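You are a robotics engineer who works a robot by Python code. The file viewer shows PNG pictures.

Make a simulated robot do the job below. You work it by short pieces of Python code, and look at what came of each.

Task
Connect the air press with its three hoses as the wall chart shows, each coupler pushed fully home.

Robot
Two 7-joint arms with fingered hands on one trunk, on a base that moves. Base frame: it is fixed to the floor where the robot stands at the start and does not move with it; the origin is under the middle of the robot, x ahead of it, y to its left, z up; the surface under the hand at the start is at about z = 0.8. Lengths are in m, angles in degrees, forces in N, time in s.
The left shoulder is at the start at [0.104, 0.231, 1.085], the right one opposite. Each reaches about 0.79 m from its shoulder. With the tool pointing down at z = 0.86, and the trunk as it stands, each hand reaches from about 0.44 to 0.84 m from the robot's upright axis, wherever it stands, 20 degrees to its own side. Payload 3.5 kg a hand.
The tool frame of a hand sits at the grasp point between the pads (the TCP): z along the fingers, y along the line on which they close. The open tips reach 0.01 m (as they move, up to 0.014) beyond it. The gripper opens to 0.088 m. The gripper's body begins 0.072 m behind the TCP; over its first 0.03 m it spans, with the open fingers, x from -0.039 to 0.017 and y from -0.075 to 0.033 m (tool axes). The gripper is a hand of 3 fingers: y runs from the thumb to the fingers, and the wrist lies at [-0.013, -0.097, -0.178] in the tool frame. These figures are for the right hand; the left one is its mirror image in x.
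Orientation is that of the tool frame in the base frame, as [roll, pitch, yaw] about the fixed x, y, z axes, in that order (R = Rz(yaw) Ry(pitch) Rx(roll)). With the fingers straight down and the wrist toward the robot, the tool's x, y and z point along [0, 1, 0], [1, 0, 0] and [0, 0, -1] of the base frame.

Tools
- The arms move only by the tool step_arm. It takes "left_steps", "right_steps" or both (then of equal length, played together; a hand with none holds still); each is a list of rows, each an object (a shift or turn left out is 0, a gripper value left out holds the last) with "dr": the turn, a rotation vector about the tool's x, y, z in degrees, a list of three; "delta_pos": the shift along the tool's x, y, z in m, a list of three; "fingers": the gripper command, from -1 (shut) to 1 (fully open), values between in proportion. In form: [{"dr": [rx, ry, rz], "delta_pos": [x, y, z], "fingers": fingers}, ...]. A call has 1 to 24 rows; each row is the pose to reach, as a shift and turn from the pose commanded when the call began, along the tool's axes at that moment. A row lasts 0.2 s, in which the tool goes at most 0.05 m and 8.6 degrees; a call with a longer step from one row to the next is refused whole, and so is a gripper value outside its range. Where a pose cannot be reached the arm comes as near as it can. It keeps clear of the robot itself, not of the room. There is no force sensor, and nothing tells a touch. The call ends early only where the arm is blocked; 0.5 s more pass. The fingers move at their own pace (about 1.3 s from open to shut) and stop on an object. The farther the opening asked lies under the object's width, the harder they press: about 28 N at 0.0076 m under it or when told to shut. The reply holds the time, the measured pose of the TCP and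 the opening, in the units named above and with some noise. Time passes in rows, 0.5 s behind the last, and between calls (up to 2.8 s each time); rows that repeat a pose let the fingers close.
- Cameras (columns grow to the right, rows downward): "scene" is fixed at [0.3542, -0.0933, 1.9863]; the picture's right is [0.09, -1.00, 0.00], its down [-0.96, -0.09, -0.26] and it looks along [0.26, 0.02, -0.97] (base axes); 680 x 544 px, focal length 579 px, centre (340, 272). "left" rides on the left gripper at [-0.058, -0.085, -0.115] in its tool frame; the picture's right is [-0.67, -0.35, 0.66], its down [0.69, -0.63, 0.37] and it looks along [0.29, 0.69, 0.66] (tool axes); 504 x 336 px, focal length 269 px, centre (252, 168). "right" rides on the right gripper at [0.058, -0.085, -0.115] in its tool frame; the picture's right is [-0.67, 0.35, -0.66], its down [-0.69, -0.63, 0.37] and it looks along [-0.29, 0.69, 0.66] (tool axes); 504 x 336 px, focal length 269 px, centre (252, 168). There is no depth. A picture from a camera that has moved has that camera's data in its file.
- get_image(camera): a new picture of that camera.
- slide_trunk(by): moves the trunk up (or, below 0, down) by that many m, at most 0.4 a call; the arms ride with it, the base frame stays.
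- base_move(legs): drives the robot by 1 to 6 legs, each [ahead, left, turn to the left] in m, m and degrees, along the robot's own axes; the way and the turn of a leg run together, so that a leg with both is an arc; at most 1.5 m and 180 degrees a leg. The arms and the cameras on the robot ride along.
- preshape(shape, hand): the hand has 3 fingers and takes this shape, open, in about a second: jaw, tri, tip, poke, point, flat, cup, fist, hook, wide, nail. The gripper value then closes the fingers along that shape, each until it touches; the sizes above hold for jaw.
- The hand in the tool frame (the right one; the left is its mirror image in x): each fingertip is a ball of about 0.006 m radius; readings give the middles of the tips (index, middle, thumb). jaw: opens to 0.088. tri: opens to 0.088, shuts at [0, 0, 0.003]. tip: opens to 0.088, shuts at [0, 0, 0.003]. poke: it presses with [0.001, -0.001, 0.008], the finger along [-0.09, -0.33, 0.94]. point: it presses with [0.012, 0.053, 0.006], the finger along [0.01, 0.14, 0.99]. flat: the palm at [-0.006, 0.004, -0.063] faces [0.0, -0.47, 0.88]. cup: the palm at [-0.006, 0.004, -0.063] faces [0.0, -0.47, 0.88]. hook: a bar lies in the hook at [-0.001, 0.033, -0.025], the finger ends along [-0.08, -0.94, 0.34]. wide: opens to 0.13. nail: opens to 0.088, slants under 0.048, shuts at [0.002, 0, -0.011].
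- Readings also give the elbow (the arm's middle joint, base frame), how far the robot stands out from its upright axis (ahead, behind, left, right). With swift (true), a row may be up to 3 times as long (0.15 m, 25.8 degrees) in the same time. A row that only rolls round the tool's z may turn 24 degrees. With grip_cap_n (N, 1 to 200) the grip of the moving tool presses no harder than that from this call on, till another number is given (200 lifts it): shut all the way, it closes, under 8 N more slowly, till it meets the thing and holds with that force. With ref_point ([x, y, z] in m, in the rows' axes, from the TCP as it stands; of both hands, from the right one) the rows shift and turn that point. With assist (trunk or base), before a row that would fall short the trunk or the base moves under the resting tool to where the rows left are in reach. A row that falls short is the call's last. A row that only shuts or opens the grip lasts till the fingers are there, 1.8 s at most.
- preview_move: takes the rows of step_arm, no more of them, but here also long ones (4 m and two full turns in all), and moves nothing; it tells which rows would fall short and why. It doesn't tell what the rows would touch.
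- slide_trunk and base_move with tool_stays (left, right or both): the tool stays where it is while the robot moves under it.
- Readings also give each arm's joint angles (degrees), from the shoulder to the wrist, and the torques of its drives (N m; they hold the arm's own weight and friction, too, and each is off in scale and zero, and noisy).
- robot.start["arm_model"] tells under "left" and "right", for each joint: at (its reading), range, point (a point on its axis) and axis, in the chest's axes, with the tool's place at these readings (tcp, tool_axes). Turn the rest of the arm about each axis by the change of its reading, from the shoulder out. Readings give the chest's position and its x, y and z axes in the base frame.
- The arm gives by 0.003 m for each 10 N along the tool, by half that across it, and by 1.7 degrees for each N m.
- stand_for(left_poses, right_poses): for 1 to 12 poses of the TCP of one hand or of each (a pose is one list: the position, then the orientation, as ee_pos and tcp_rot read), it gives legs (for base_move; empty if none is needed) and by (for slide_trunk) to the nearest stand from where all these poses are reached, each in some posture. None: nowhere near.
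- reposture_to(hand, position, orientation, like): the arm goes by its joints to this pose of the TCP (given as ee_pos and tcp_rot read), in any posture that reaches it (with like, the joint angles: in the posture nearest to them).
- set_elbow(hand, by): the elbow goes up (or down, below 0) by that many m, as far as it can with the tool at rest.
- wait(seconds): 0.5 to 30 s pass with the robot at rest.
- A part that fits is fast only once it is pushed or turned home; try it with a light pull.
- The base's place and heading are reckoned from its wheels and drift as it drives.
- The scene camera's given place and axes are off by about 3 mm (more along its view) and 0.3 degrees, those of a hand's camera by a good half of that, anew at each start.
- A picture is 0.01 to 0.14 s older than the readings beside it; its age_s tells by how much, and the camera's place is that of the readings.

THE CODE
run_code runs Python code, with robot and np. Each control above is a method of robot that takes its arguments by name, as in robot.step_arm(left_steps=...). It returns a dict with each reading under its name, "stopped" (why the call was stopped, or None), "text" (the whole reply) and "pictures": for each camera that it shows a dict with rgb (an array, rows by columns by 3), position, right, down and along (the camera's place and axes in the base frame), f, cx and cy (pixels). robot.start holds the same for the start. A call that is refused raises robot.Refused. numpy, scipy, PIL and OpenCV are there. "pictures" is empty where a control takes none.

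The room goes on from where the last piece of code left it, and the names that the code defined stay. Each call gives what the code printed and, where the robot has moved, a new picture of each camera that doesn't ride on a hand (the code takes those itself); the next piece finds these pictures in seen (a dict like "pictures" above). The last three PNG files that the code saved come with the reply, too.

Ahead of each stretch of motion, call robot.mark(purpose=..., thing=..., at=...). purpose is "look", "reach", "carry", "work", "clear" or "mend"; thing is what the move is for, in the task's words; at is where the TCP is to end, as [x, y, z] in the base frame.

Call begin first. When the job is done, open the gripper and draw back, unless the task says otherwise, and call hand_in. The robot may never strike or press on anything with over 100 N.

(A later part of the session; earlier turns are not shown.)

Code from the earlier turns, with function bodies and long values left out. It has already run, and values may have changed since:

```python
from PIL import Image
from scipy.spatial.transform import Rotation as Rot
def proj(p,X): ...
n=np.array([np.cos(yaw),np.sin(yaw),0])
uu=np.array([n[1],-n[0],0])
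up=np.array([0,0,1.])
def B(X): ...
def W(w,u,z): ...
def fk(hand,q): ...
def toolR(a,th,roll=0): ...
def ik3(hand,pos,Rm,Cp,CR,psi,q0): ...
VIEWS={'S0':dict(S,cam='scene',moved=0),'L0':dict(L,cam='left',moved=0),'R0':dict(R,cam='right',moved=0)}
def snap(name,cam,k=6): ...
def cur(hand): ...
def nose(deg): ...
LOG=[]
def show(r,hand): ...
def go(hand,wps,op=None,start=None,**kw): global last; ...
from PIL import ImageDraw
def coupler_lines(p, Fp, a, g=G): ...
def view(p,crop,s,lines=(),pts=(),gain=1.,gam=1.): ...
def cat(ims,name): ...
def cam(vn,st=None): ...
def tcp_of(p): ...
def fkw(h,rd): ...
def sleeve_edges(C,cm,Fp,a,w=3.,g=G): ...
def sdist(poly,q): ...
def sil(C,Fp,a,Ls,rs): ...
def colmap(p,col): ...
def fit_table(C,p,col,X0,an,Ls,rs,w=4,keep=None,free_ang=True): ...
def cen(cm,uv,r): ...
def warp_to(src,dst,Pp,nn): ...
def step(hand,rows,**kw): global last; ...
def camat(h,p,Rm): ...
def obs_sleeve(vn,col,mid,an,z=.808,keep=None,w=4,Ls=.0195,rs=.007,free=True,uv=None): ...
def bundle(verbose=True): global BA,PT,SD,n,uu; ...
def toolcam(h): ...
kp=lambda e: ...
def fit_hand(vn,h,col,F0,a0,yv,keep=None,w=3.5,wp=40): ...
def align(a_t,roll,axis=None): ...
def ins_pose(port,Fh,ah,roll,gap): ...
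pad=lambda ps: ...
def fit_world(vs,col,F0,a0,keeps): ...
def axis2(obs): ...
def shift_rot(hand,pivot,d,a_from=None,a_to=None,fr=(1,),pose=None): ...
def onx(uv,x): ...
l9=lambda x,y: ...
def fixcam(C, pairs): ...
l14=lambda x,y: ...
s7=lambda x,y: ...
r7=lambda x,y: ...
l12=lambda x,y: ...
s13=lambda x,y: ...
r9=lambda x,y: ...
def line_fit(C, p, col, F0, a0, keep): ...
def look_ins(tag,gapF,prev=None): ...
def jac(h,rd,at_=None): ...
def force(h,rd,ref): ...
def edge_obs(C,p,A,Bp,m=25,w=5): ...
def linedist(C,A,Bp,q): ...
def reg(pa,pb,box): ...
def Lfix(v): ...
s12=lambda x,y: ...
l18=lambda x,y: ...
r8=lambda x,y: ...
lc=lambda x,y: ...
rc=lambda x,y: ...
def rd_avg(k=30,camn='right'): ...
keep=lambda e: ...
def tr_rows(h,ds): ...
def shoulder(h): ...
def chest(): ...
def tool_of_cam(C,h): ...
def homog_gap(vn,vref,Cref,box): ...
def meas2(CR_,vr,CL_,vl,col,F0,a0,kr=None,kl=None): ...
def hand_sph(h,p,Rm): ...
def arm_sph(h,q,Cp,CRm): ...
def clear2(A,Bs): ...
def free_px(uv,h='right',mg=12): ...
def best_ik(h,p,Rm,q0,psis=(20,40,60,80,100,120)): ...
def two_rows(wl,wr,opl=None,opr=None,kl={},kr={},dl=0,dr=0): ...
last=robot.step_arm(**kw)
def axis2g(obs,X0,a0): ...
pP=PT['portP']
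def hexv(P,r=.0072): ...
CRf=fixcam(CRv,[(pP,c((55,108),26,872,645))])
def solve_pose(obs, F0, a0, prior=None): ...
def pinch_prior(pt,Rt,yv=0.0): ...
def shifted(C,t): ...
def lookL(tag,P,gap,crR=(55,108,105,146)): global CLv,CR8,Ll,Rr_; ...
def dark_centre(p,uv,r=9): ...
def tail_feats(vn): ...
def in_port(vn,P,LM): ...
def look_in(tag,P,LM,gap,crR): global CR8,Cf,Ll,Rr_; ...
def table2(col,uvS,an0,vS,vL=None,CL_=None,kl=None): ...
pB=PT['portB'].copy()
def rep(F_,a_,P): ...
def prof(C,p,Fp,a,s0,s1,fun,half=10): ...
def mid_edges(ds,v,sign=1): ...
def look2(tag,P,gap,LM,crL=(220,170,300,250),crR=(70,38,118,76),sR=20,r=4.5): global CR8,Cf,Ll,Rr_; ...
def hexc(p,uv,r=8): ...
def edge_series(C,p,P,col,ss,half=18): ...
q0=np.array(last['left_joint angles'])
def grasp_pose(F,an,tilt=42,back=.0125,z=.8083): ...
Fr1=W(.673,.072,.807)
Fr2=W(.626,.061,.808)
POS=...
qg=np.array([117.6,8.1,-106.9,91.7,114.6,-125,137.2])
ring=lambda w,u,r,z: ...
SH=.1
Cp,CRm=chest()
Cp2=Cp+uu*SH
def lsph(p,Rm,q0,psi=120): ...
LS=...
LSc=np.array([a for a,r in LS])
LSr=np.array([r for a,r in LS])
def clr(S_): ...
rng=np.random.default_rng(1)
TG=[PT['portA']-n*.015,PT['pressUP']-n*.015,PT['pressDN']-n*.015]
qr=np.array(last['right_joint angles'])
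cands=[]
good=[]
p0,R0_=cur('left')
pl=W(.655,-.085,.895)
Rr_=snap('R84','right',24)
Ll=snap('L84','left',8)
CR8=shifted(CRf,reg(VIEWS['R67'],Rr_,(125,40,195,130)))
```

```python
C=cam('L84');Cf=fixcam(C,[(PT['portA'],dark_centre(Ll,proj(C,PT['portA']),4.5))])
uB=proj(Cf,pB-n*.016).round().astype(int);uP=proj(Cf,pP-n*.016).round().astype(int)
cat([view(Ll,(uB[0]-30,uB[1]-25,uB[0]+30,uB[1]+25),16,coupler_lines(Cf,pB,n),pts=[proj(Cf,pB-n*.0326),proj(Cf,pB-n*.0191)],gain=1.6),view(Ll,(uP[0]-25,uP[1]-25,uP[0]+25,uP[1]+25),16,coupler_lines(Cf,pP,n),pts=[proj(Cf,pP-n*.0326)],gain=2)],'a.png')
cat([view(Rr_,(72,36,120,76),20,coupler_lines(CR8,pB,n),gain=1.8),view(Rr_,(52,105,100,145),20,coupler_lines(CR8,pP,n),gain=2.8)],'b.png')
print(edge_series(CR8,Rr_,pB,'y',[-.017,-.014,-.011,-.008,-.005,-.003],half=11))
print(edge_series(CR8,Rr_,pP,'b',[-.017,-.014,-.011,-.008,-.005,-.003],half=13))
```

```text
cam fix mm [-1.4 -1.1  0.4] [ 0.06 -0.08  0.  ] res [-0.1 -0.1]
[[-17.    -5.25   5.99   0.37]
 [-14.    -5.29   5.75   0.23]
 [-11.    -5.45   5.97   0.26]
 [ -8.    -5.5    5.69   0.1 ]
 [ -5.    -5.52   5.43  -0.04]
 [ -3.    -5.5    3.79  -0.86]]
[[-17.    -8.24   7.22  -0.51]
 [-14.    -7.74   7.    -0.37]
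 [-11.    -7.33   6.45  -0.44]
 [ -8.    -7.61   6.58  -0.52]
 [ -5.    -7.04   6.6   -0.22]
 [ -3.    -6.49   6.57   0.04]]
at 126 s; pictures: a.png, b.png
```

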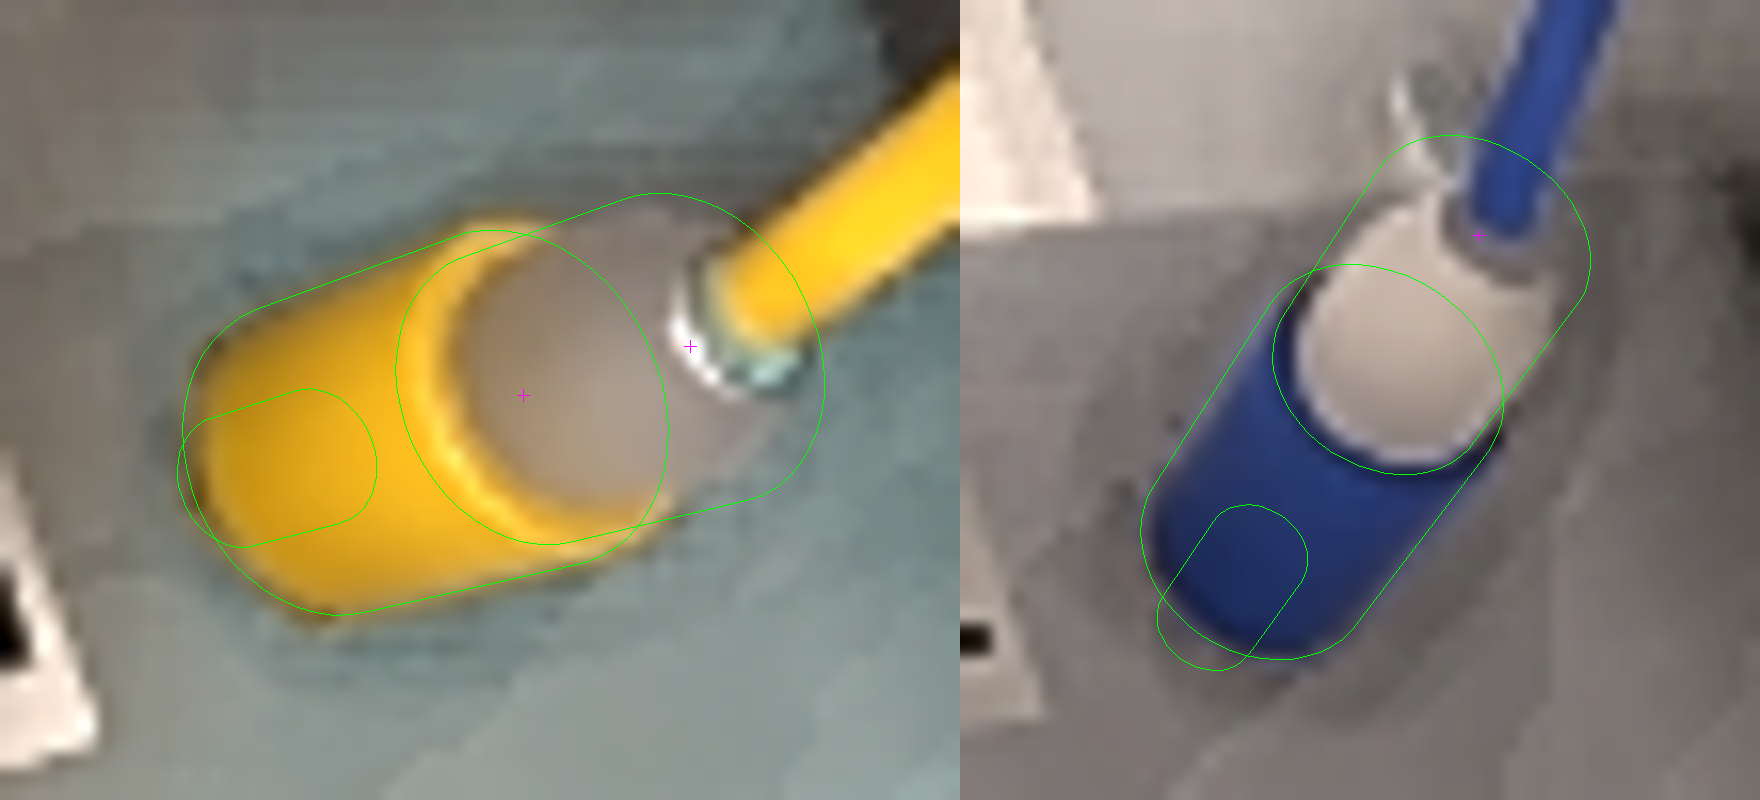

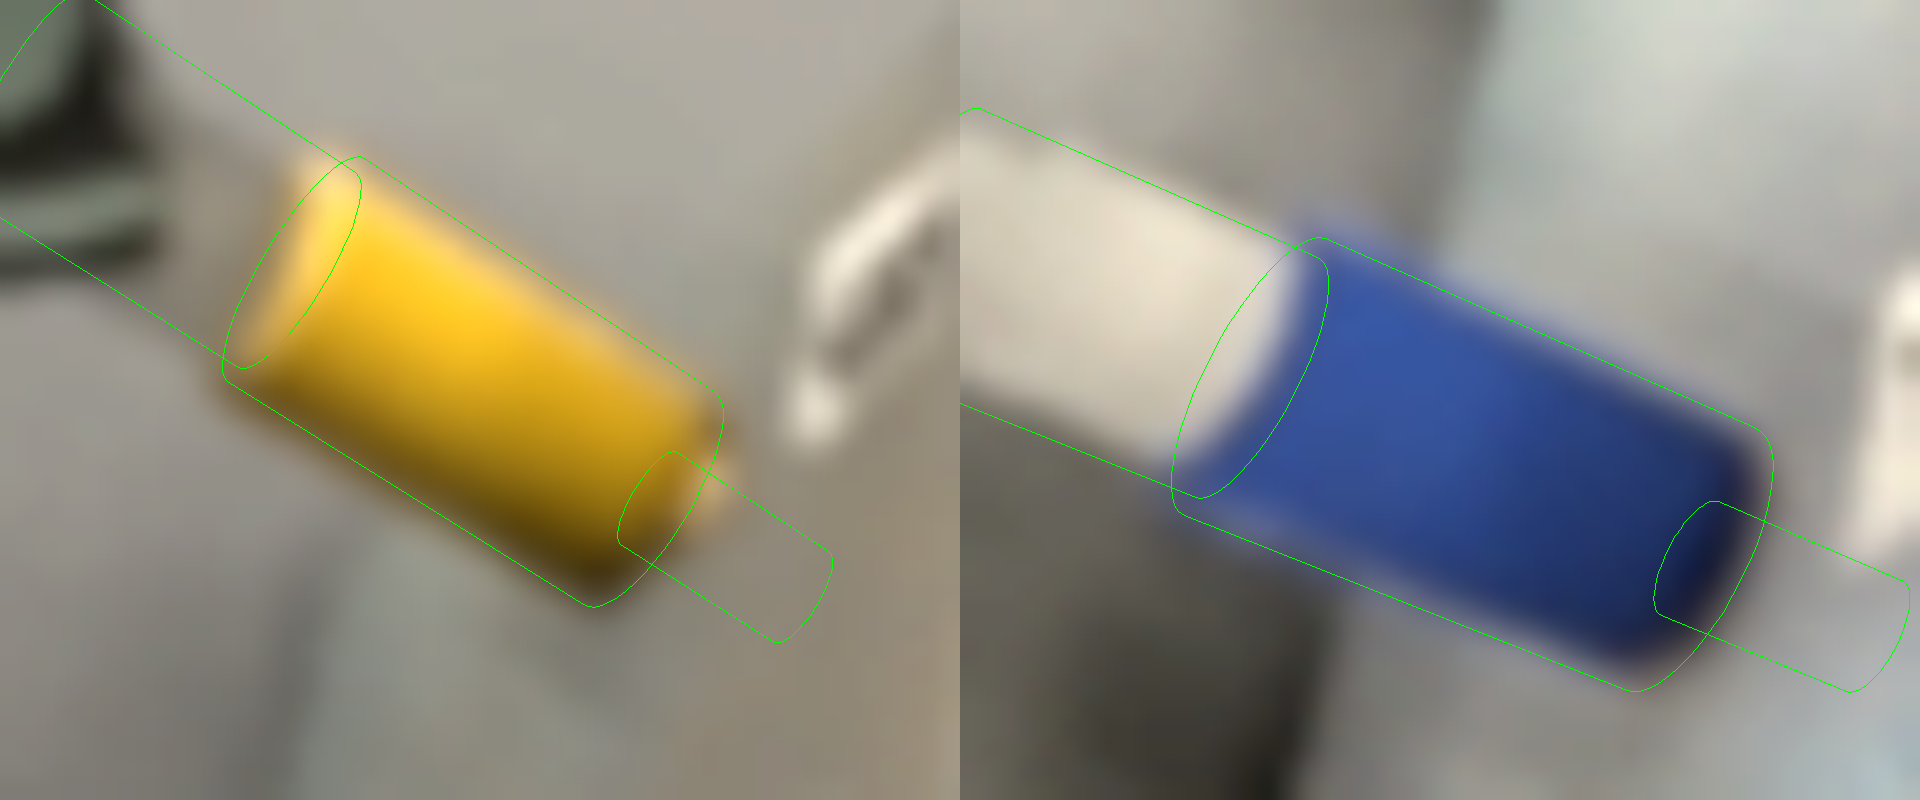

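```python
print(B(PT['portSR']),B(PT['portSL']))
prev=None
for r_ in LOG:
    pr=B(r_['right_ee_pos']);pl=B(r_['left_ee_pos'])
    if r_['t']<100: print(r_['t'],'R',pr.round(4),r_['right_opening'],r_['right_shape'],np.round(r_['right_joint torques'],1)[[0,1,2,3]],'| L',pl.round(3),r_['left_opening'])
print([(k,VIEWS[k].get('t')) for k in VIEWS][:5], list(VIEWS['L84'].keys()))
```

```text
[0.7125 0.3224 0.8413] [0.7125 0.2702 0.8413]
6.0 R [ 0.583  -0.2683  0.8616] 0.0268 jaw [8.4 2.6 6.  1.1] | L [ 0.657 -0.247  1.207] 0.0876
7.0 R [ 0.5849 -0.273   0.8335] 0.0268 jaw [8.4 2.7 5.5 1.9] | L [ 0.657 -0.247  1.207] 0.0876
8.0 R [ 0.5865 -0.272   0.8126] 0.0268 jaw [8.  2.1 5.6 1.9] | L [ 0.657 -0.248  1.207] 0.0876
9.3 R [ 0.5867 -0.272   0.8138] 0.009 jaw [7.4 2.8 4.6 1.4] | L [ 0.657 -0.247  1.207] 0.0876
11.9 R [ 0.5868 -0.2725  0.8121] 0.0078 jaw [6.9 2.4 4.5 1.7] | L [ 0.657 -0.247  1.207] 0.0876
14.4 R [ 0.6196 -0.1207  0.8985] 0.0 jaw [8.2 3.4 5.4 0.1] | L [ 0.657 -0.247  1.207] 0.0876
16.3 R [ 0.5909 -0.2343  0.8109] 0.0245 jaw [7.6 3.3 5.7 1.7] | L [ 0.657 -0.247  1.207] 0.0876
16.9 R [ 0.5921 -0.2337  0.8093] 0.0251 jaw [5.4 3.4 2.7 1.1] | L [ 0.656 -0.247  1.207] 0.0876
17.8 R [ 0.5915 -0.2337  0.8097] 0.0138 jaw [6.8 2.1 4.4 1.4] | L [ 0.657 -0.247  1.207] 0.0876
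18.9 R [ 0.5906 -0.2341  0.8317] 0.0112 jaw [7.8 2.6 5.6 1. ] | L [ 0.657 -0.248  1.207] 0.0876
21.3 R [ 0.6205 -0.0434  0.8878] 0.0111 jaw [7.2 4.  5.3 0.2] | L [ 0.656 -0.246  1.206] 0.0876
24.6 R [0.6152 0.2333 0.8713] 0.0099 jaw [ 4.5  7.1  5.3 -0.5] | L [ 0.656 -0.246  1.207] 0.0876
27.9 R [0.6745 0.3278 0.8421] 0.008 jaw [ 6.2  8.9  5.4 -0.7] | L [0.697 0.076 0.944] 0.0234
28.8 R [0.6905 0.3287 0.8435] 0.0093 jaw [ 6.   9.2  5.4 -0.4] | L [0.698 0.076 0.943] 0.0234
29.7 R [0.7004 0.3285 0.8454] 0.0032 jaw [ 6.2  9.1  5.4 -0.3] | L [0.698 0.076 0.943] 0.0234
31.7 R [0.6871 0.3145 0.8112] 0.0231 jaw [5.2 5.2 4.2 0.7] | L [0.697 0.075 0.944] 0.0234
34.0 R [0.6846 0.3262 0.8423] 0.0 jaw [ 6.7  7.7  5.4 -0.7] | L [0.698 0.076 0.944] 0.0234
35.8 R [0.6876 0.31   0.8106] 0.0226 jaw [ 6.   5.4  4.6 -0.2] | L [0.697 0.076 0.944] 0.0234
36.7 R [0.6892 0.3099 0.8112] 0.0077 jaw [5.8 4.4 4.4 0.4] | L [0.697 0.076 0.944] 0.0234
38.4 R [0.6882 0.3269 0.8441] 0.0088 jaw [ 6.4  8.4  5.4 -0.5] | L [0.698 0.076 0.944] 0.0234
39.0 R [0.692  0.3237 0.8428] 0.0088 jaw [ 6.9  8.5  5.4 -0.4] | L [0.698 0.076 0.943] 0.0234
39.7 R [0.6946 0.325  0.8441] 0.0088 jaw [ 8.3  6.8  6.4 -1. ] | L [0.698 0.077 0.944] 0.0234
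40.4 R [0.6971 0.3248 0.843 ] 0.0083 jaw [ 9.6  5.6  7.4 -1. ] | L [0.698 0.077 0.944] 0.0234
41.5 R [0.7013 0.326  0.8428] 0.0067 jaw [11.3  3.5  9.2 -1.8] | L [0.696 0.076 0.944] 0.0234
42.6 R [0.701  0.3257 0.8427] 0.0069 jaw [11.   2.9  8.8  0.3] | L [0.696 0.076 0.944] 0.0234
43.7 R [0.6915 0.3246 0.8413] 0.0085 jaw [ 7.2  7.4  5.3 -0.9] | L [0.696 0.076 0.944] 0.0234
46.6 R [0.6637 0.3122 0.8101] 0.0246 jaw [ 6.6  4.   4.7 -1. ] | L [0.697 0.076 0.943] 0.0234
47.6 R [0.656  0.3097 0.8127] 0.0237 jaw [ 5.9  4.7  4.9 -0.5] | L [0.698 0.076 0.943] 0.0234
48.5 R [0.6552 0.3113 0.8151] 0.0039 jaw [ 5.7  3.9  4.5 -0.3] | L [0.697 0.076 0.943] 0.0234
50.3 R [0.678  0.3254 0.8428] 0.0006 jaw [ 6.3  4.8  5.1 -1.2] | L [0.697 0.076 0.943] 0.0234
53.5 R [0.6638 0.3119 0.8113] 0.0238 jaw [ 5.5  3.5  4.2 -0.7] | L [0.697 0.076 0.943] 0.0234
54.6 R [0.6668 0.3123 0.8118] 0.0101 jaw [ 5.6  3.9  4.3 -0.9] | L [0.697 0.076 0.943] 0.0234
56.4 R [0.6846 0.3262 0.8412] 0.0093 jaw [ 6.5  4.7  5.1 -1.3] | L [0.697 0.076 0.943] 0.0234
57.3 R [0.6888 0.3254 0.8429] 0.0096 jaw [ 7.7  5.3  5.  -2. ] | L [0.697 0.076 0.943] 0.0234
58.3 R [0.6984 0.3261 0.8428] 0.0097 jaw [ 8.6  3.9  5.7 -2.5] | L [0.697 0.077 0.943] 0.0234
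60.1 R [0.6998 0.324  0.8436] 0.0096 jaw [ 9.3  3.9  6.4 -2.2] | L [0.697 0.077 0.943] 0.0234
60.8 R [0.6963 0.3246 0.8423] 0.0096 jaw [ 6.4  5.9  4.1 -1.4] | L [0.698 0.076 0.943] 0.0234
61.3 R [0.6954 0.3236 0.8424] 0.0097 jaw [ 6.4  6.8  3.6 -1.5] | L [0.698 0.076 0.943] 0.0234
65.3 R [0.6802 0.3255 0.8449] 0.0272 jaw [3.1 8.2 3.4 4.5] | L [0.697 0.076 0.943] 0.0234
67.4 R [0.6803 0.3246 0.8408] 0.0026 jaw [3.2 8.3 3.  4.9] | L [0.696 0.077 0.943] 0.0234
68.4 R [0.6879 0.3256 0.844 ] 0.0006 jaw [5.6 7.8 2.  5.5] | L [0.696 0.077 0.942] 0.0234
69.2 R [0.6884 0.3259 0.8452] 0.0008 jaw [7.  7.9 1.6 4.8] | L [0.696 0.077 0.944] 0.0234
69.8 R [0.6913 0.3243 0.8458] 0.0012 jaw [6.2 6.8 1.  4.1] | L [0.696 0.077 0.944] 0.0234
70.7 R [0.6929 0.3226 0.8485] 0.0 jaw [3.7 5.1 0.5 0.5] | L [0.695 0.076 0.945] 0.0234
71.8 R [0.6886 0.3224 0.8433] 0.016 jaw [2.7 7.8 3.6 2.5] | L [0.697 0.075 0.943] 0.0234
74.4 R [0.6701 0.3224 0.8428] 0.0 jaw [2.8 6.8 2.6 4.4] | L [0.697 0.075 0.942] 0.0234
75.5 R [0.6834 0.3203 0.8455] 0.0 jaw [2.6 6.9 2.4 1.3] | L [0.695 0.076 0.944] 0.0234
76.9 R [0.68   0.319  0.8445] 0.027 jaw [1.9 8.3 5.2 0.4] | L [0.697 0.073 0.944] 0.0234
78.0 R [0.6699 0.3259 0.837 ] 0.0269 jaw [2.9 7.5 3.  4.9] | L [0.697 0.076 0.942] 0.0234
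78.9 R [0.6761 0.324  0.8406] 0.0175 jaw [2.3 5.7 2.8 5.9] | L [0.697 0.076 0.942] 0.0234
80.2 R [0.6779 0.3225 0.842 ] 0.004 jaw [4.2 6.4 1.6 4.7] | L [0.697 0.077 0.944] 0.0234
81.3 R [0.6827 0.3244 0.8442] 0.0045 jaw [4.7 5.7 0.7 5.4] | L [0.697 0.077 0.944] 0.0234
82.4 R [0.6833 0.3217 0.8379] 0.0225 jaw [3.  6.2 2.5 5.6] | L [0.697 0.076 0.943] 0.0234
84.5 R [0.6831 0.3242 0.8387] 0.0052 jaw [5.  5.6 1.  6.4] | L [0.696 0.077 0.944] 0.0234
85.4 R [0.6935 0.3206 0.8384] 0.006 jaw [4.7 6.1 1.6 5.9] | L [0.697 0.076 0.943] 0.0234
86.6 R [0.6961 0.3225 0.8384] 0.0051 jaw [5.8 6.1 1.2 6. ] | L [0.697 0.076 0.943] 0.0234
87.7 R [0.6936 0.3202 0.8362] 0.0048 jaw [2.7 5.2 1.9 6.2] | L [0.698 0.077 0.944] 0.0234
88.5 R [0.6894 0.3201 0.8352] 0.0037 jaw [4.5 6.1 2.2 8.8] | L [0.696 0.076 0.943] 0.0234
90.0 R [0.6862 0.3212 0.8363] 0.0309 jaw [2.8 5.8 2.6 5.6] | L [0.698 0.074 0.943] 0.0234
90.9 R [0.6863 0.3212 0.8362] 0.0309 jaw [2.8 6.2 2.5 5.6] | L [0.698 0.074 0.943] 0.0831
95.7 R [0.739  0.0865 0.9906] 0.031 jaw [7.6 7.5 4.4 2.9] | L [ 0.565 -0.176  0.837] 0.0292
96.8 R [0.7384 0.0873 0.9892] 0.031 jaw [8.2 6.6 4.  2.4] | L [ 0.564 -0.175  0.81 ] 0.0228
97.9 R [0.7389 0.087  0.9889] 0.031 jaw [8.1 7.5 4.2 2.7] | L [ 0.566 -0.177  0.809] 0.0062
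99.0 R [0.7387 0.0868 0.9911] 0.031 jaw [8.3 6.8 4.1 2.6] | L [ 0.565 -0.175  0.833] 0.0068
[('S0', None), ('L0', None), ('R0', None), ('S1', None), ('L1', None)] ['position', 'right', 'down', 'along', 'f', 'cx', 'cy', 'age_s', 'rgb', 'cam', 'moved']
at 126 s; pictures: none, as the robot has not moved
```

```python
sel=[]
for k in VIEWS:
    if k[0]=='L' and VIEWS[k]['cam']=='left':
        pt_=B(tool_of_cam(cam(k),'left')[0])
        if np.linalg.norm(pt_-[.697,.076,.943])<.01: sel.append(k)
print(sel)
ims=[]
for k in sel[-30:]:
    C=cam(k);uv=proj(C,PT['portSR']-n*.015).round().astype(int)
    im=view(VIEWS[k],(uv[0]-27,uv[1]-27,uv[0]+27,uv[1]+27),6,gain=2.2);ImageDraw.Draw(im).text((5,5),k,fill=(255,255,0));ims.append(im)
def grid(ims,nc,name):
    w_,h_=ims[0].size;o=Image.new('RGB',(w_*nc,h_*((len(ims)+nc-1)//nc)))
    for i,im in enumerate(ims):o.paste(im,((i%nc)*w_,(i//nc)*h_))
    o.save(name)
grid(ims,6,'a.png')
```

```text
['L14', 'L15', 'L16', 'L17', 'L18', 'L19', 'L20', 'L21', 'L22', 'L23', 'L24', 'L25', 'L26', 'L27', 'L28', 'L29', 'L31', 'L32', 'L33', 'L34', 'L35', 'L36', 'L37', 'L38', 'L39', 'L40', 'L41', 'L42', 'L43', 'L44', 'L45', 'L46', 'L47', 'L48', 'L49', 'L50', 'L51', 'L52', 'L53', 'L54', 'L55', 'L56', 'L57', 'L58', 'L59', 'L60', 'L61', 'L62']
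at 126 s; pictures: a.png
```

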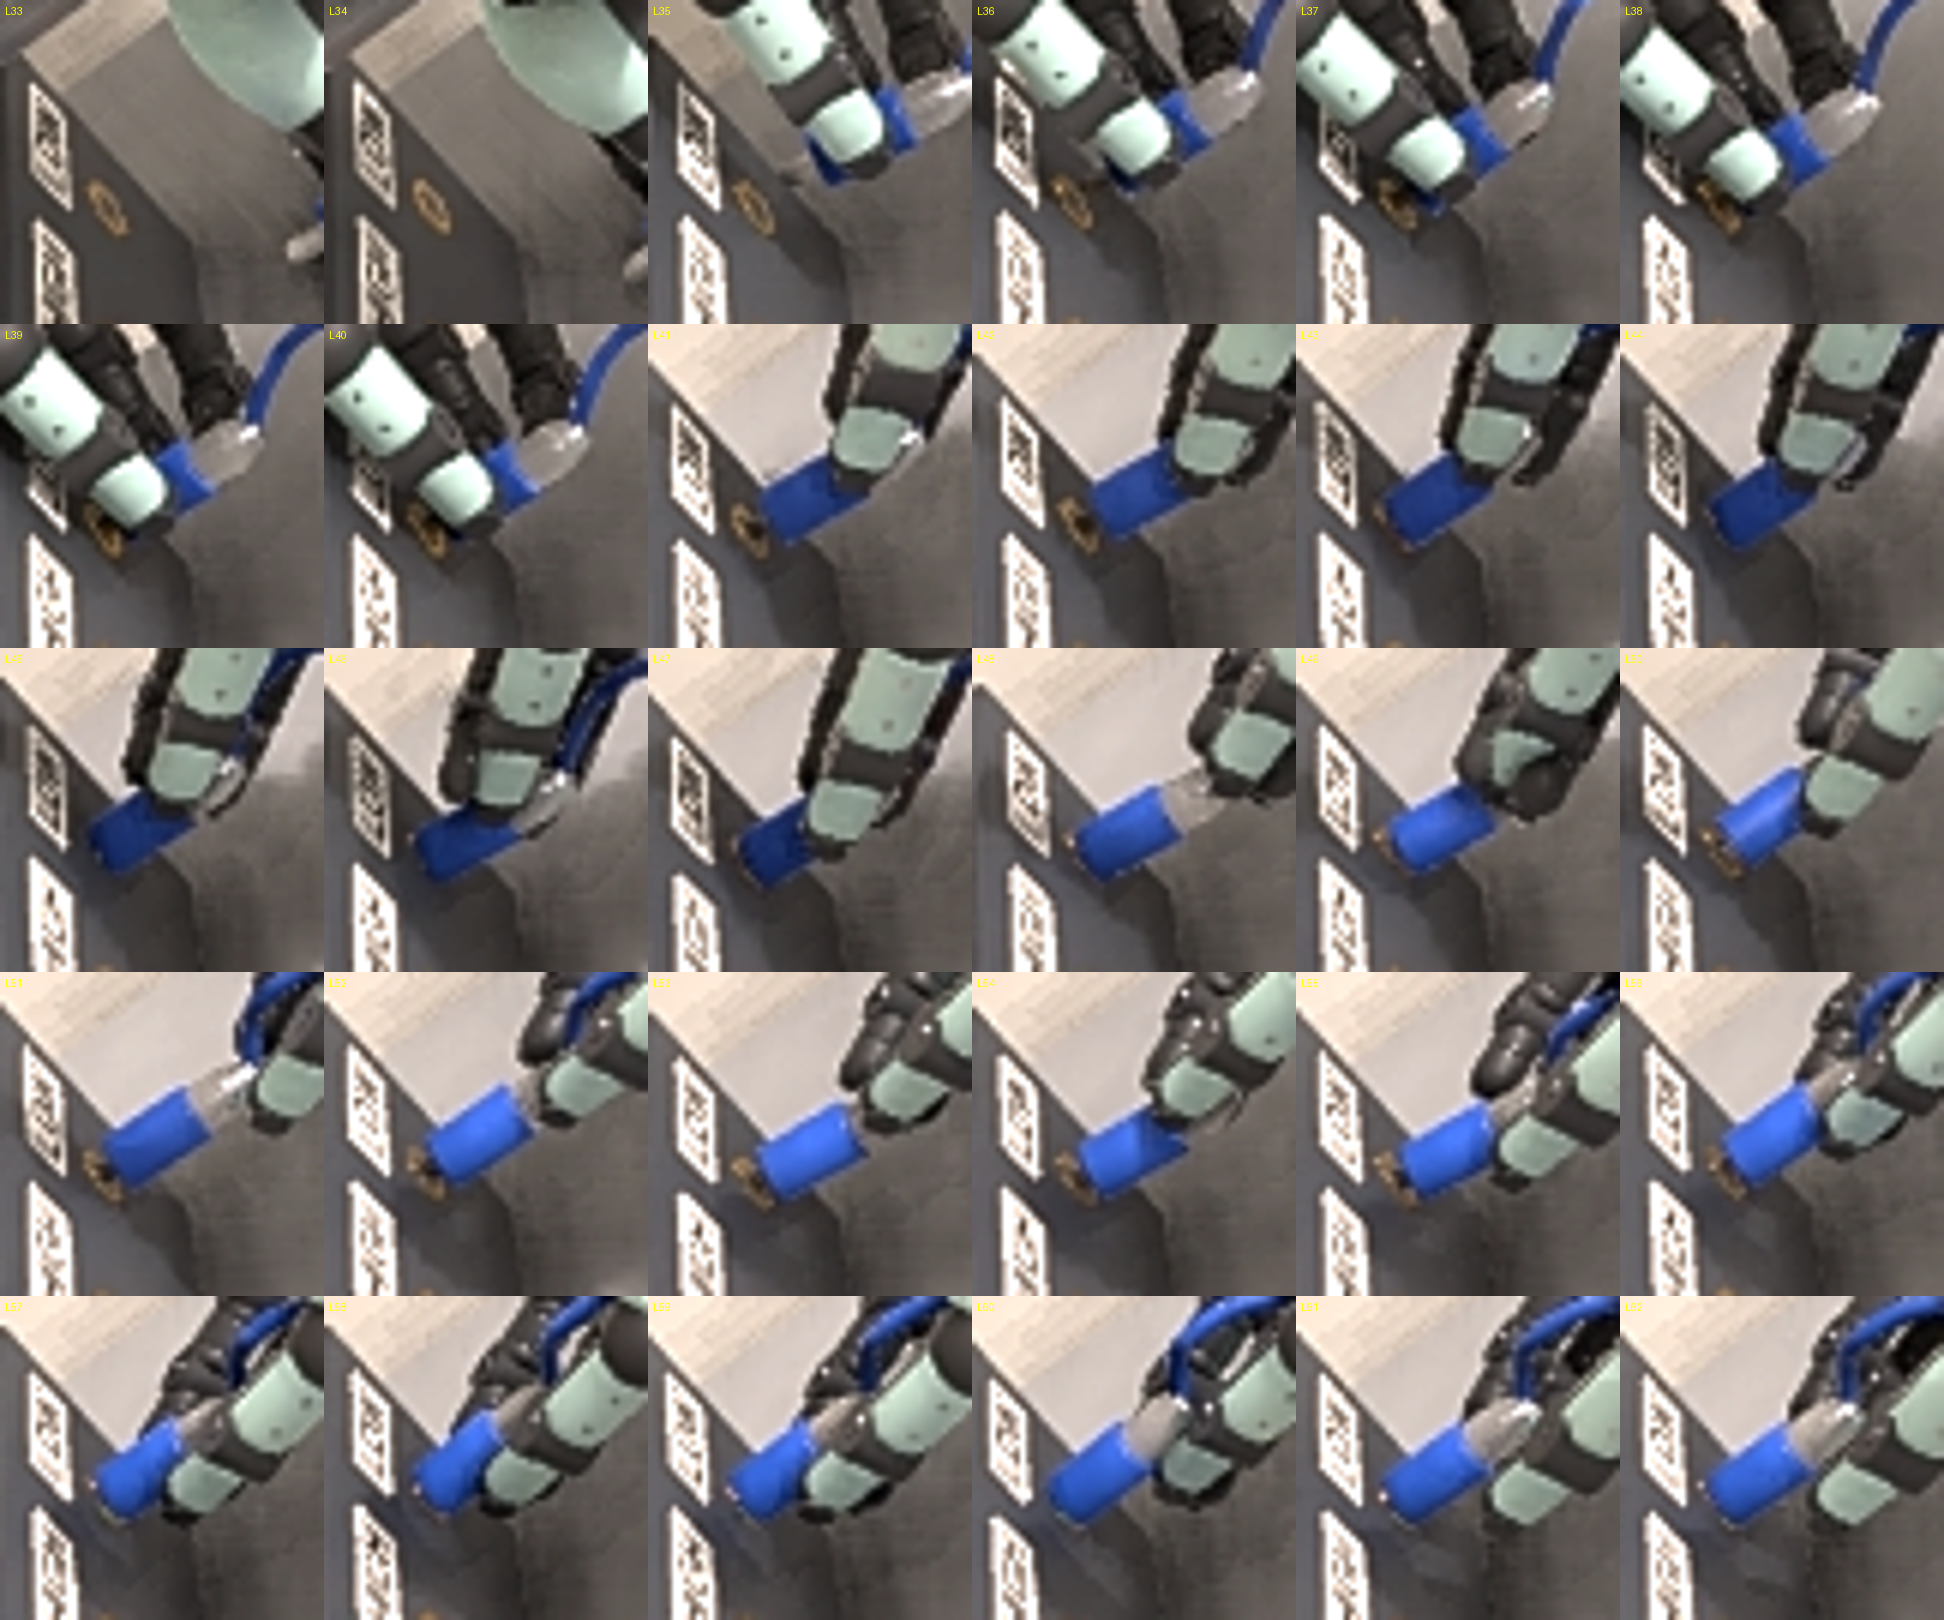

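```python
Cp,CRm=chest();qr=np.array(last['right_joint angles'])
pR=W(.733,-.035-SH,1.028);RR=toolR(nose(170),0,-18)
qT,err,el,mg=ik3('right',pR,RR,Cp,CRm,92,np.array([105,47,-70,72,144,-60,-23.]));print(qT.round(1),err,B(el),mg)
Lnow=hand_sph('left',*cur('left'))+arm_sph('left',np.array(last['left_joint angles']),Cp,CRm)
for f in np.linspace(0,1,9):
    q=qr+(qT-qr)*f;a,b,pts=fk('right',q);p=CRm@a+Cp;Rm=CRm@b;hs=hand_sph('right',p,Rm)
    print(round(f,2),B(p).round(3),'max w',round(max(x@n+r for x,r in hs),3),'min z',round(min(x[2]-r for x,r in hs),3),'elbow',B(CRm@pts[3]+Cp).round(3),'clear L',round(clear2(hs+arm_sph('right',q,Cp,CRm),Lnow),3))
Cc=camat('right',pR+uu*SH,RR);print([proj(Cc,X).round(0) for X in TG])
```

```text
[106.4  46.8 -71.9  71.6 146.3 -59.7 -24.6] 1.0880185641326534e-11 [0.5137 0.2082 1.1284] 17.66700398462038
0.0 [0.735 0.087 0.994] max w 0.762 min z 0.979 elbow [0.46  0.287 0.965] clear L 0.133
0.12 [0.731 0.037 0.998] max w 0.759 min z 0.983 elbow [0.474 0.276 0.984] clear L 0.1
0.25 [ 0.724 -0.006  1.001] max w 0.754 min z 0.986 elbow [0.486 0.265 1.003] clear L 0.073
0.38 [ 0.717 -0.043  1.004] max w 0.75 min z 0.989 elbow [0.495 0.255 1.022] clear L 0.056
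0.5 [ 0.711 -0.073  1.007] max w 0.75 min z 0.992 elbow [0.503 0.245 1.043] clear L 0.052
0.62 [ 0.709 -0.097  1.01 ] max w 0.755 min z 0.995 elbow [0.509 0.235 1.064] clear L 0.057
0.75 [ 0.712 -0.115  1.014] max w 0.762 min z 0.999 elbow [0.512 0.225 1.085] clear L 0.066
0.88 [ 0.72  -0.128  1.02 ] max w 0.769 min z 1.005 elbow [0.514 0.216 1.107] clear L 0.078
1.0 [ 0.733 -0.135  1.028] max w 0.776 min z 1.013 elbow [0.514 0.208 1.128] clear L 0.089
[array([ 69., 261.]), array([185.,  64.]), array([218.,  27.])]
at 126 s; pictures: none, as the robot has not moved
```

```python
robot.mark(purpose='clear',thing='room for the left hand at the red hose',at=[float(v) for v in pR])
last=robot.reposture_to(hand='right',position=[float(v) for v in pR],orientation=[float(v) for v in Rot.from_matrix(RR).as_euler('xyz',degrees=True)],like=[float(v) for v in qT]);LOG.append(last);show(last,'right')
print(last['stands out'],last['robot x, y, heading'])
snap('R85','right',10);snap('L85','left',6);snap('S85','scene',6)
view(VIEWS['R85'],(0,0,504,336),3,pts=[proj(cam('R85'),PT[k]) for k in ('portA','portB','portP','pressUP','pressDN')],gain=1.8).save('a.png')
```

```text
t 127.9 stopped None right B [ 0.7337 -0.1354  1.0281] rot [162.0, -0.2, 154.5] open 0.031 
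 tips [[0.0054, 0.0201, 0.0034], [-0.0099, 0.0217, 0.0035], [-0.0002, -0.0217, 0.0016]] 
 q [105.3, 46.9, -69.5, 72.6, 144.1, -60.8, -22.5] elbow [0.508 0.21  1.126] tq [10.05, 4.56, 5.72, -0.45, 0.31, 0.39, 0.05] chest [0.1898, 0.0644, 1.0666]
[0.655, 0.25, 0.349, 0.396] [0.1439, 0.0793, -14.8]
at 128 s; pictures: scene, a.png
```

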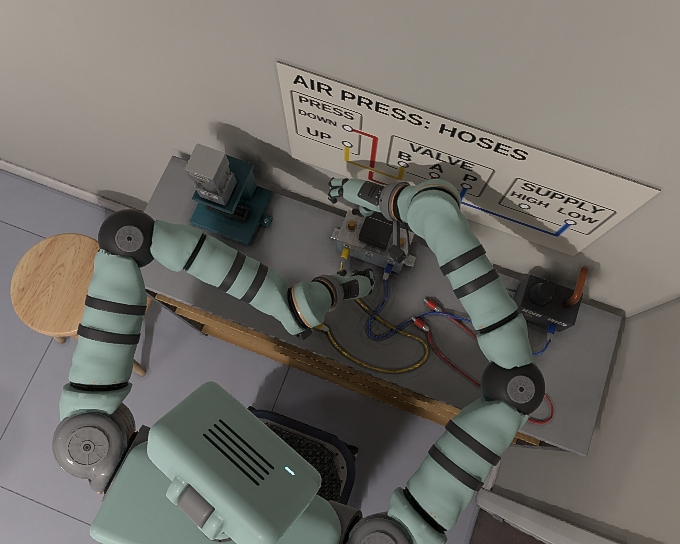

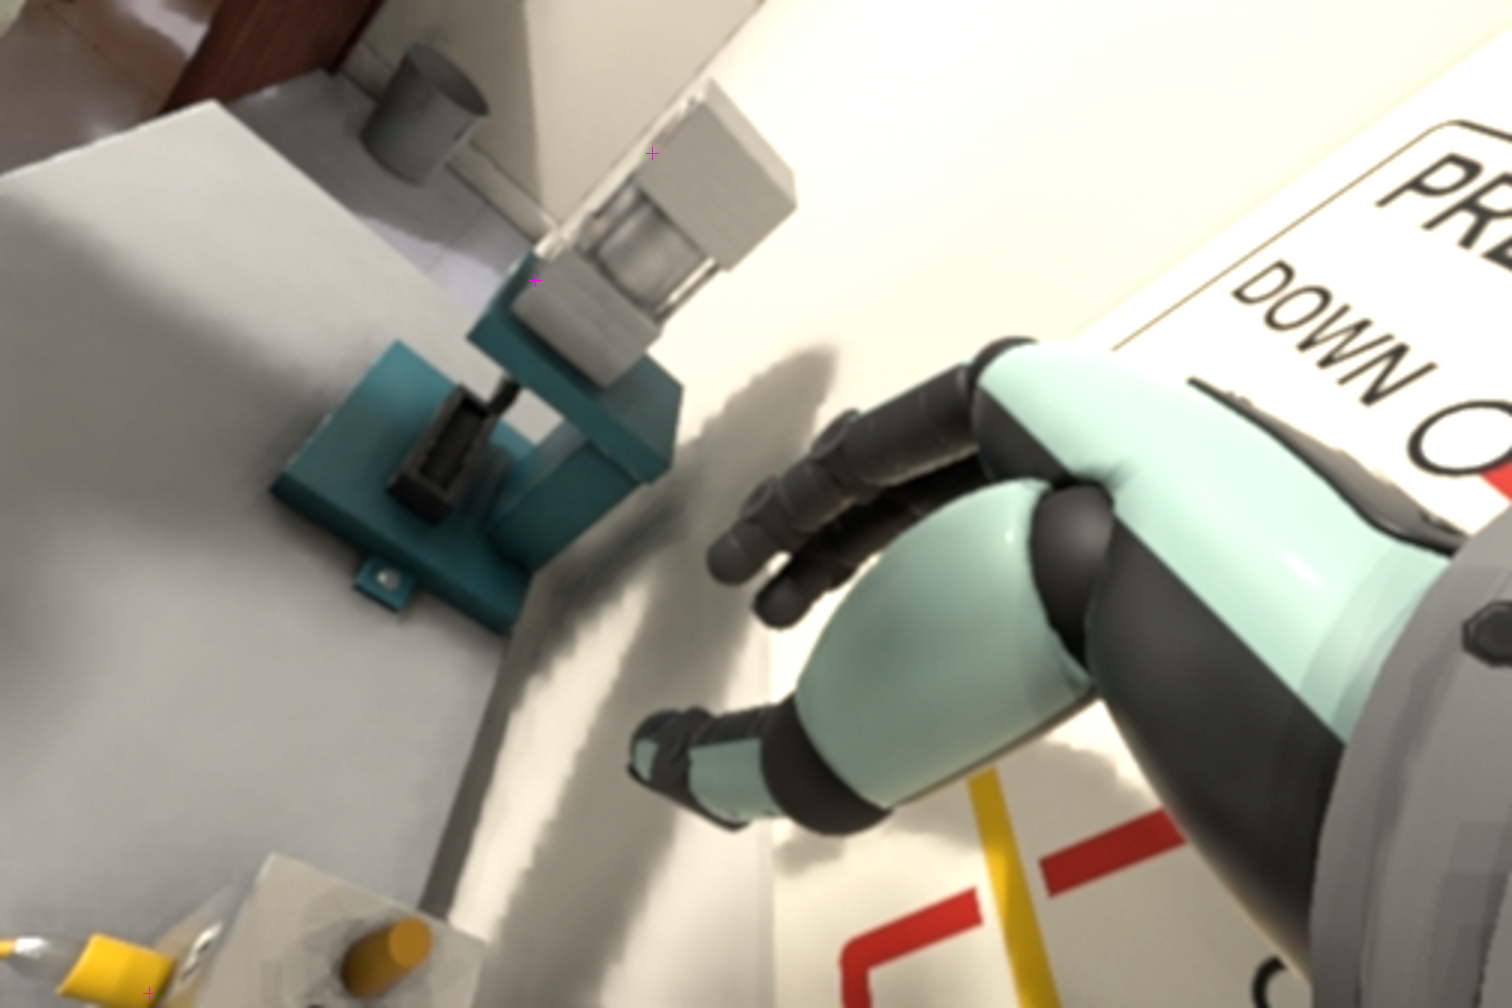

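```python
robot.mark(purpose='reach',thing='red hose coupler for valve A',at=[float(v) for v in POS['r1'][0]])
last=robot.base_move(legs=[[0,-.1,0]]);LOG.append(last);show(last,'left');show(last,'right');print(last['robot x, y, heading'],last['stands out'])
snap('R86','right',20);snap('L86','left',10);snap('S86','scene',6)
KS=('portA','portB','portP','pressUP','pressDN','valve TFL','valve TFR','valve BFL','valve BFR','sup BFL','sup TFL','press top FR','press base FR','press bolt')
cat([view(VIEWS['R86'],(0,0,300,336),3,pts=[proj(cam('R86'),PT[k]) for k in KS],gain=1.8),view(VIEWS['L86'],(150,0,504,336),3,pts=[proj(cam('L86'),PT[k]) for k in KS],gain=1.8)],'a.png')
```

```text
t 129.7 stopped None left B [0.6582 0.0158 0.8947] rot [179.5, -38.0, 6.5] open 0.0298 
 tips [[0.0, 0.0206, 0.0041], [0.0078, -0.0024, -0.0396], [0.0002, -0.0203, 0.0015]] 
 q [115.6, 40.4, -97.3, 114.1, 57.7, -65.6, 60.0] elbow [ 0.51  -0.304  1.158] tq [8.87, 4.36, 5.13, -0.41, -0.15, -0.2, -0.15] chest [0.1654, -0.0317, 1.0664]
t 129.7 stopped None right B [ 0.7347 -0.0346  1.0278] rot [162.0, -0.2, 154.5] open 0.031 
 tips [[0.0054, 0.0201, 0.0034], [-0.0099, 0.0217, 0.0035], [-0.0002, -0.0217, 0.0016]] 
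 q [105.3, 46.9, -69.4, 72.6, 144.1, -60.8, -22.5] elbow [0.514 0.315 1.128] tq [9.8, 4.5, 5.44, -0.59, 0.24, 0.45, 0.05] chest [0.1654, -0.0317, 1.0664]
[0.1188, -0.019, -14.9] [0.654, 0.249, 0.349, 0.396]
at 130 s; pictures: scene, a.png
```

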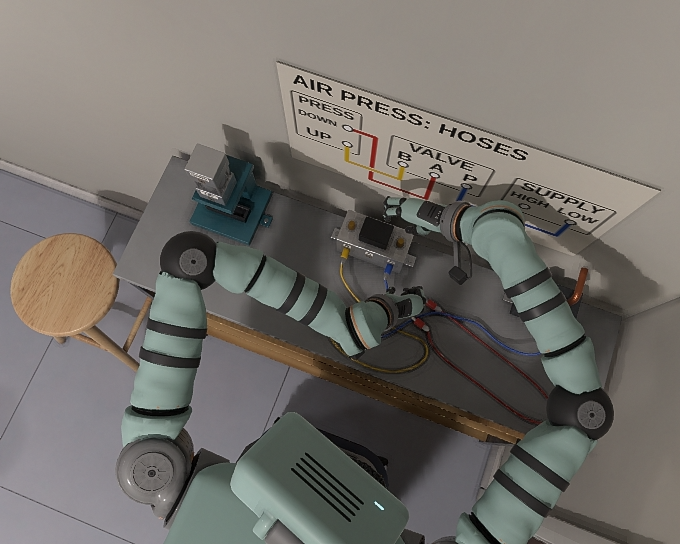

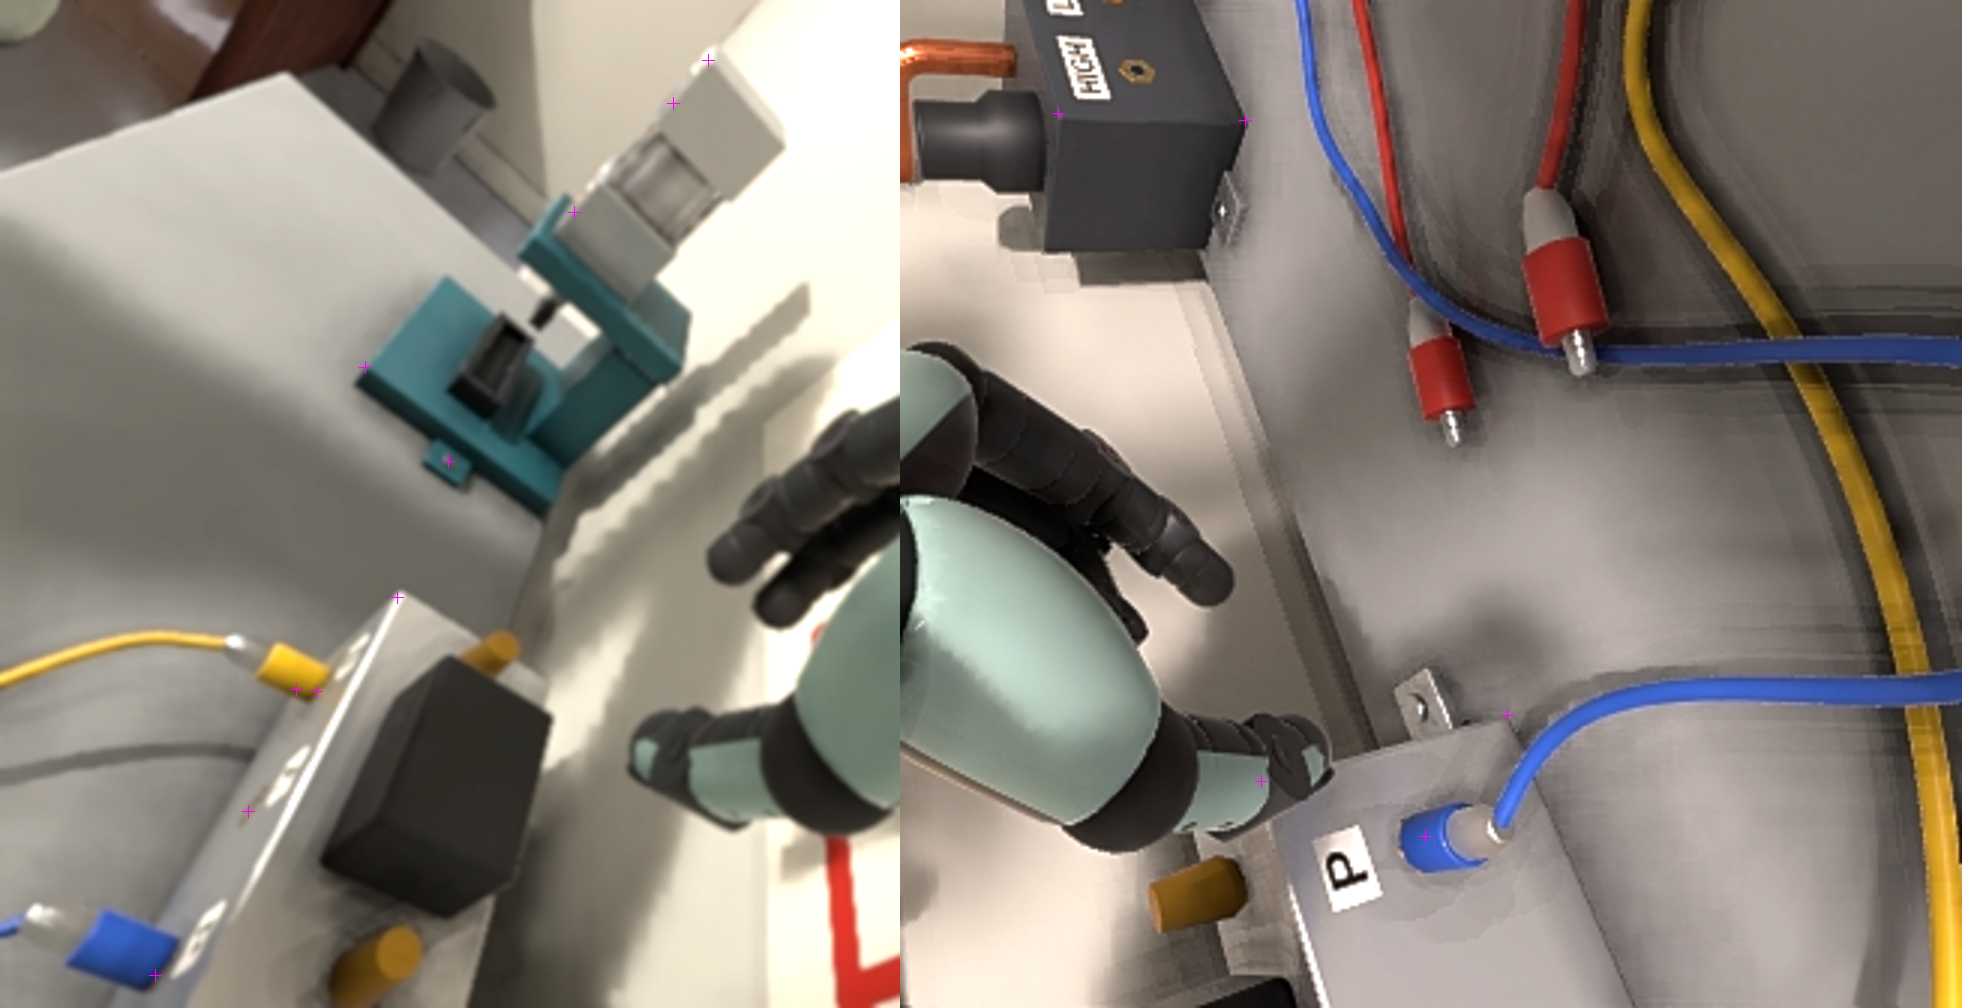

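```python
CL=cam('L86');CRr=cam('R86');pL=VIEWS['L86'];pRr=VIEWS['R86']
uH=proj(CL,PT['portSL']);uP=proj(CL,pP-n*.016).round().astype(int);uA=proj(CRr,PT['portA']).round().astype(int)
cat([view(pL,(int(uH[0])-20,0,int(uH[0])+20,45),14,pts=[uH],gain=2.2),view(pL,(uP[0]-25,uP[1]-22,uP[0]+25,uP[1]+23),14,coupler_lines(CL,pP,n),pts=[proj(CL,pP-n*.0326)],gain=1.8),view(pRr,(uA[0]-20,uA[1]-60,uA[0]+40,uA[1]+20),10,coupler_lines(CRr,pB,n),pts=[proj(CRr,PT['portA'])],gain=1.8)],'a.png')
for nm,F0,an0 in (('r1',Fr1,75),('r2',Fr2,77)):
    for vn in ('L78','L84','L86','S83','S85'):
        try:
            Cc=cam(vn);X,an,e,m=fit_table(Cc,VIEWS[vn],'r',np.r_[F0[:2],.8072 if nm=='r1' else .809],an0,.0191,.0069,w=5 if vn[0]=='L' else 2.5);print(nm,vn,B(X).round(4),round(an,1),round(m,2),len(e))
        except Exception as ex: print(nm,vn,ex)
```

```text
r1 L78 [0.6736 0.0736 0.8072] 75.9 0.26 51
r1 L84 [0.6726 0.0697 0.8072] 76.2 0.28 60
r1 L86 [0.6756 0.0737 0.8072] 71.0 0.25 82
r1 S83 [0.6733 0.0736 0.8072] 73.4 0.21 32
r1 S85 [0.6735 0.0738 0.8072] 72.3 0.18 32
r2 L78 [0.6262 0.0577 0.809 ] 75.2 0.29 57
r2 L84 [0.6249 0.0639 0.809 ] 55.8 0.26 75
r2 L86 [0.6277 0.061  0.809 ] 73.1 0.34 105
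r2 S83 [0.6259 0.0622 0.809 ] 78.8 0.26 33
r2 S85 [0.6259 0.0621 0.809 ] 78.9 0.28 33
at 130 s; pictures: a.png
```

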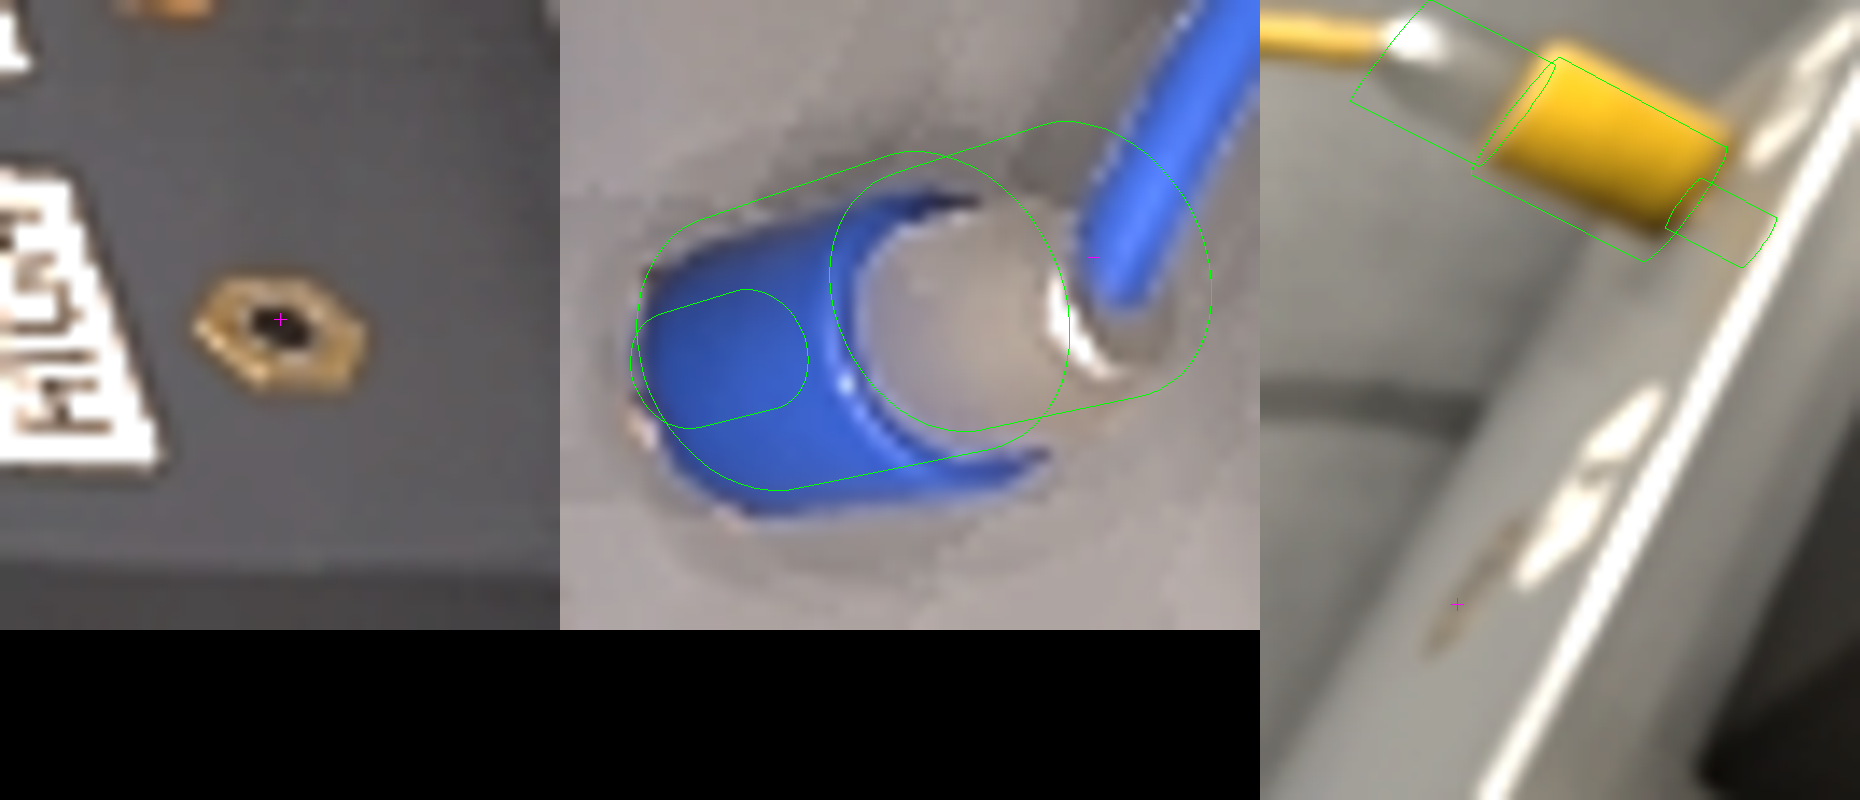

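```python
Fr1=W(.6748,.0727,.807);pg,Rg=grasp_pose(Fr1,73,tilt=39.5,back=.0118)
robot.mark(purpose='reach',thing='red hose coupler for valve A',at=[float(v) for v in pg])
go('left',[(pg+W(-.004,-.018,.058),toolR(nose(58),39.5)),(pg+up*.024,Rg)],op=.02,vs=.025)
p=snap('L87','left',10);C=cam('L87');snap('S87','scene',6)
X,an,e,m=fit_table(C,p,'r',Fr1,73,.0191,.0069,w=6);print(B(X),an,m)
cat([view(p,(220,130,360,290),6,coupler_lines(C,Fr1,nose(73)),gain=1.8),view(p,(220,130,360,290),6,coupler_lines(C,X,nose(an)),pts=e[:,:2],gain=1.8)],'a.png')
```

```text
t 132.0 stopped None left B [0.67   0.0858 0.8315] rot [-179.7, -39.6, 56.9] open 0.0196 
 tips [[0.0002, 0.0147, 0.0031], [0.0066, -0.0026, -0.0383], [0.0, -0.016, 0.0029]] 
 q [116.3, -0.5, -101.4, 66.2, 93.3, -105.3, 99.5] elbow [ 0.488 -0.104  1.094] tq [9.54, 5.39, 3.81, -1.43, -0.2, -0.32, -0.15] chest [0.1664, -0.0331, 1.0668]
[0.674  0.0764 0.807 ] 72.90220814791533 0.16009527811905663
at 132 s; pictures: scene, a.png
```

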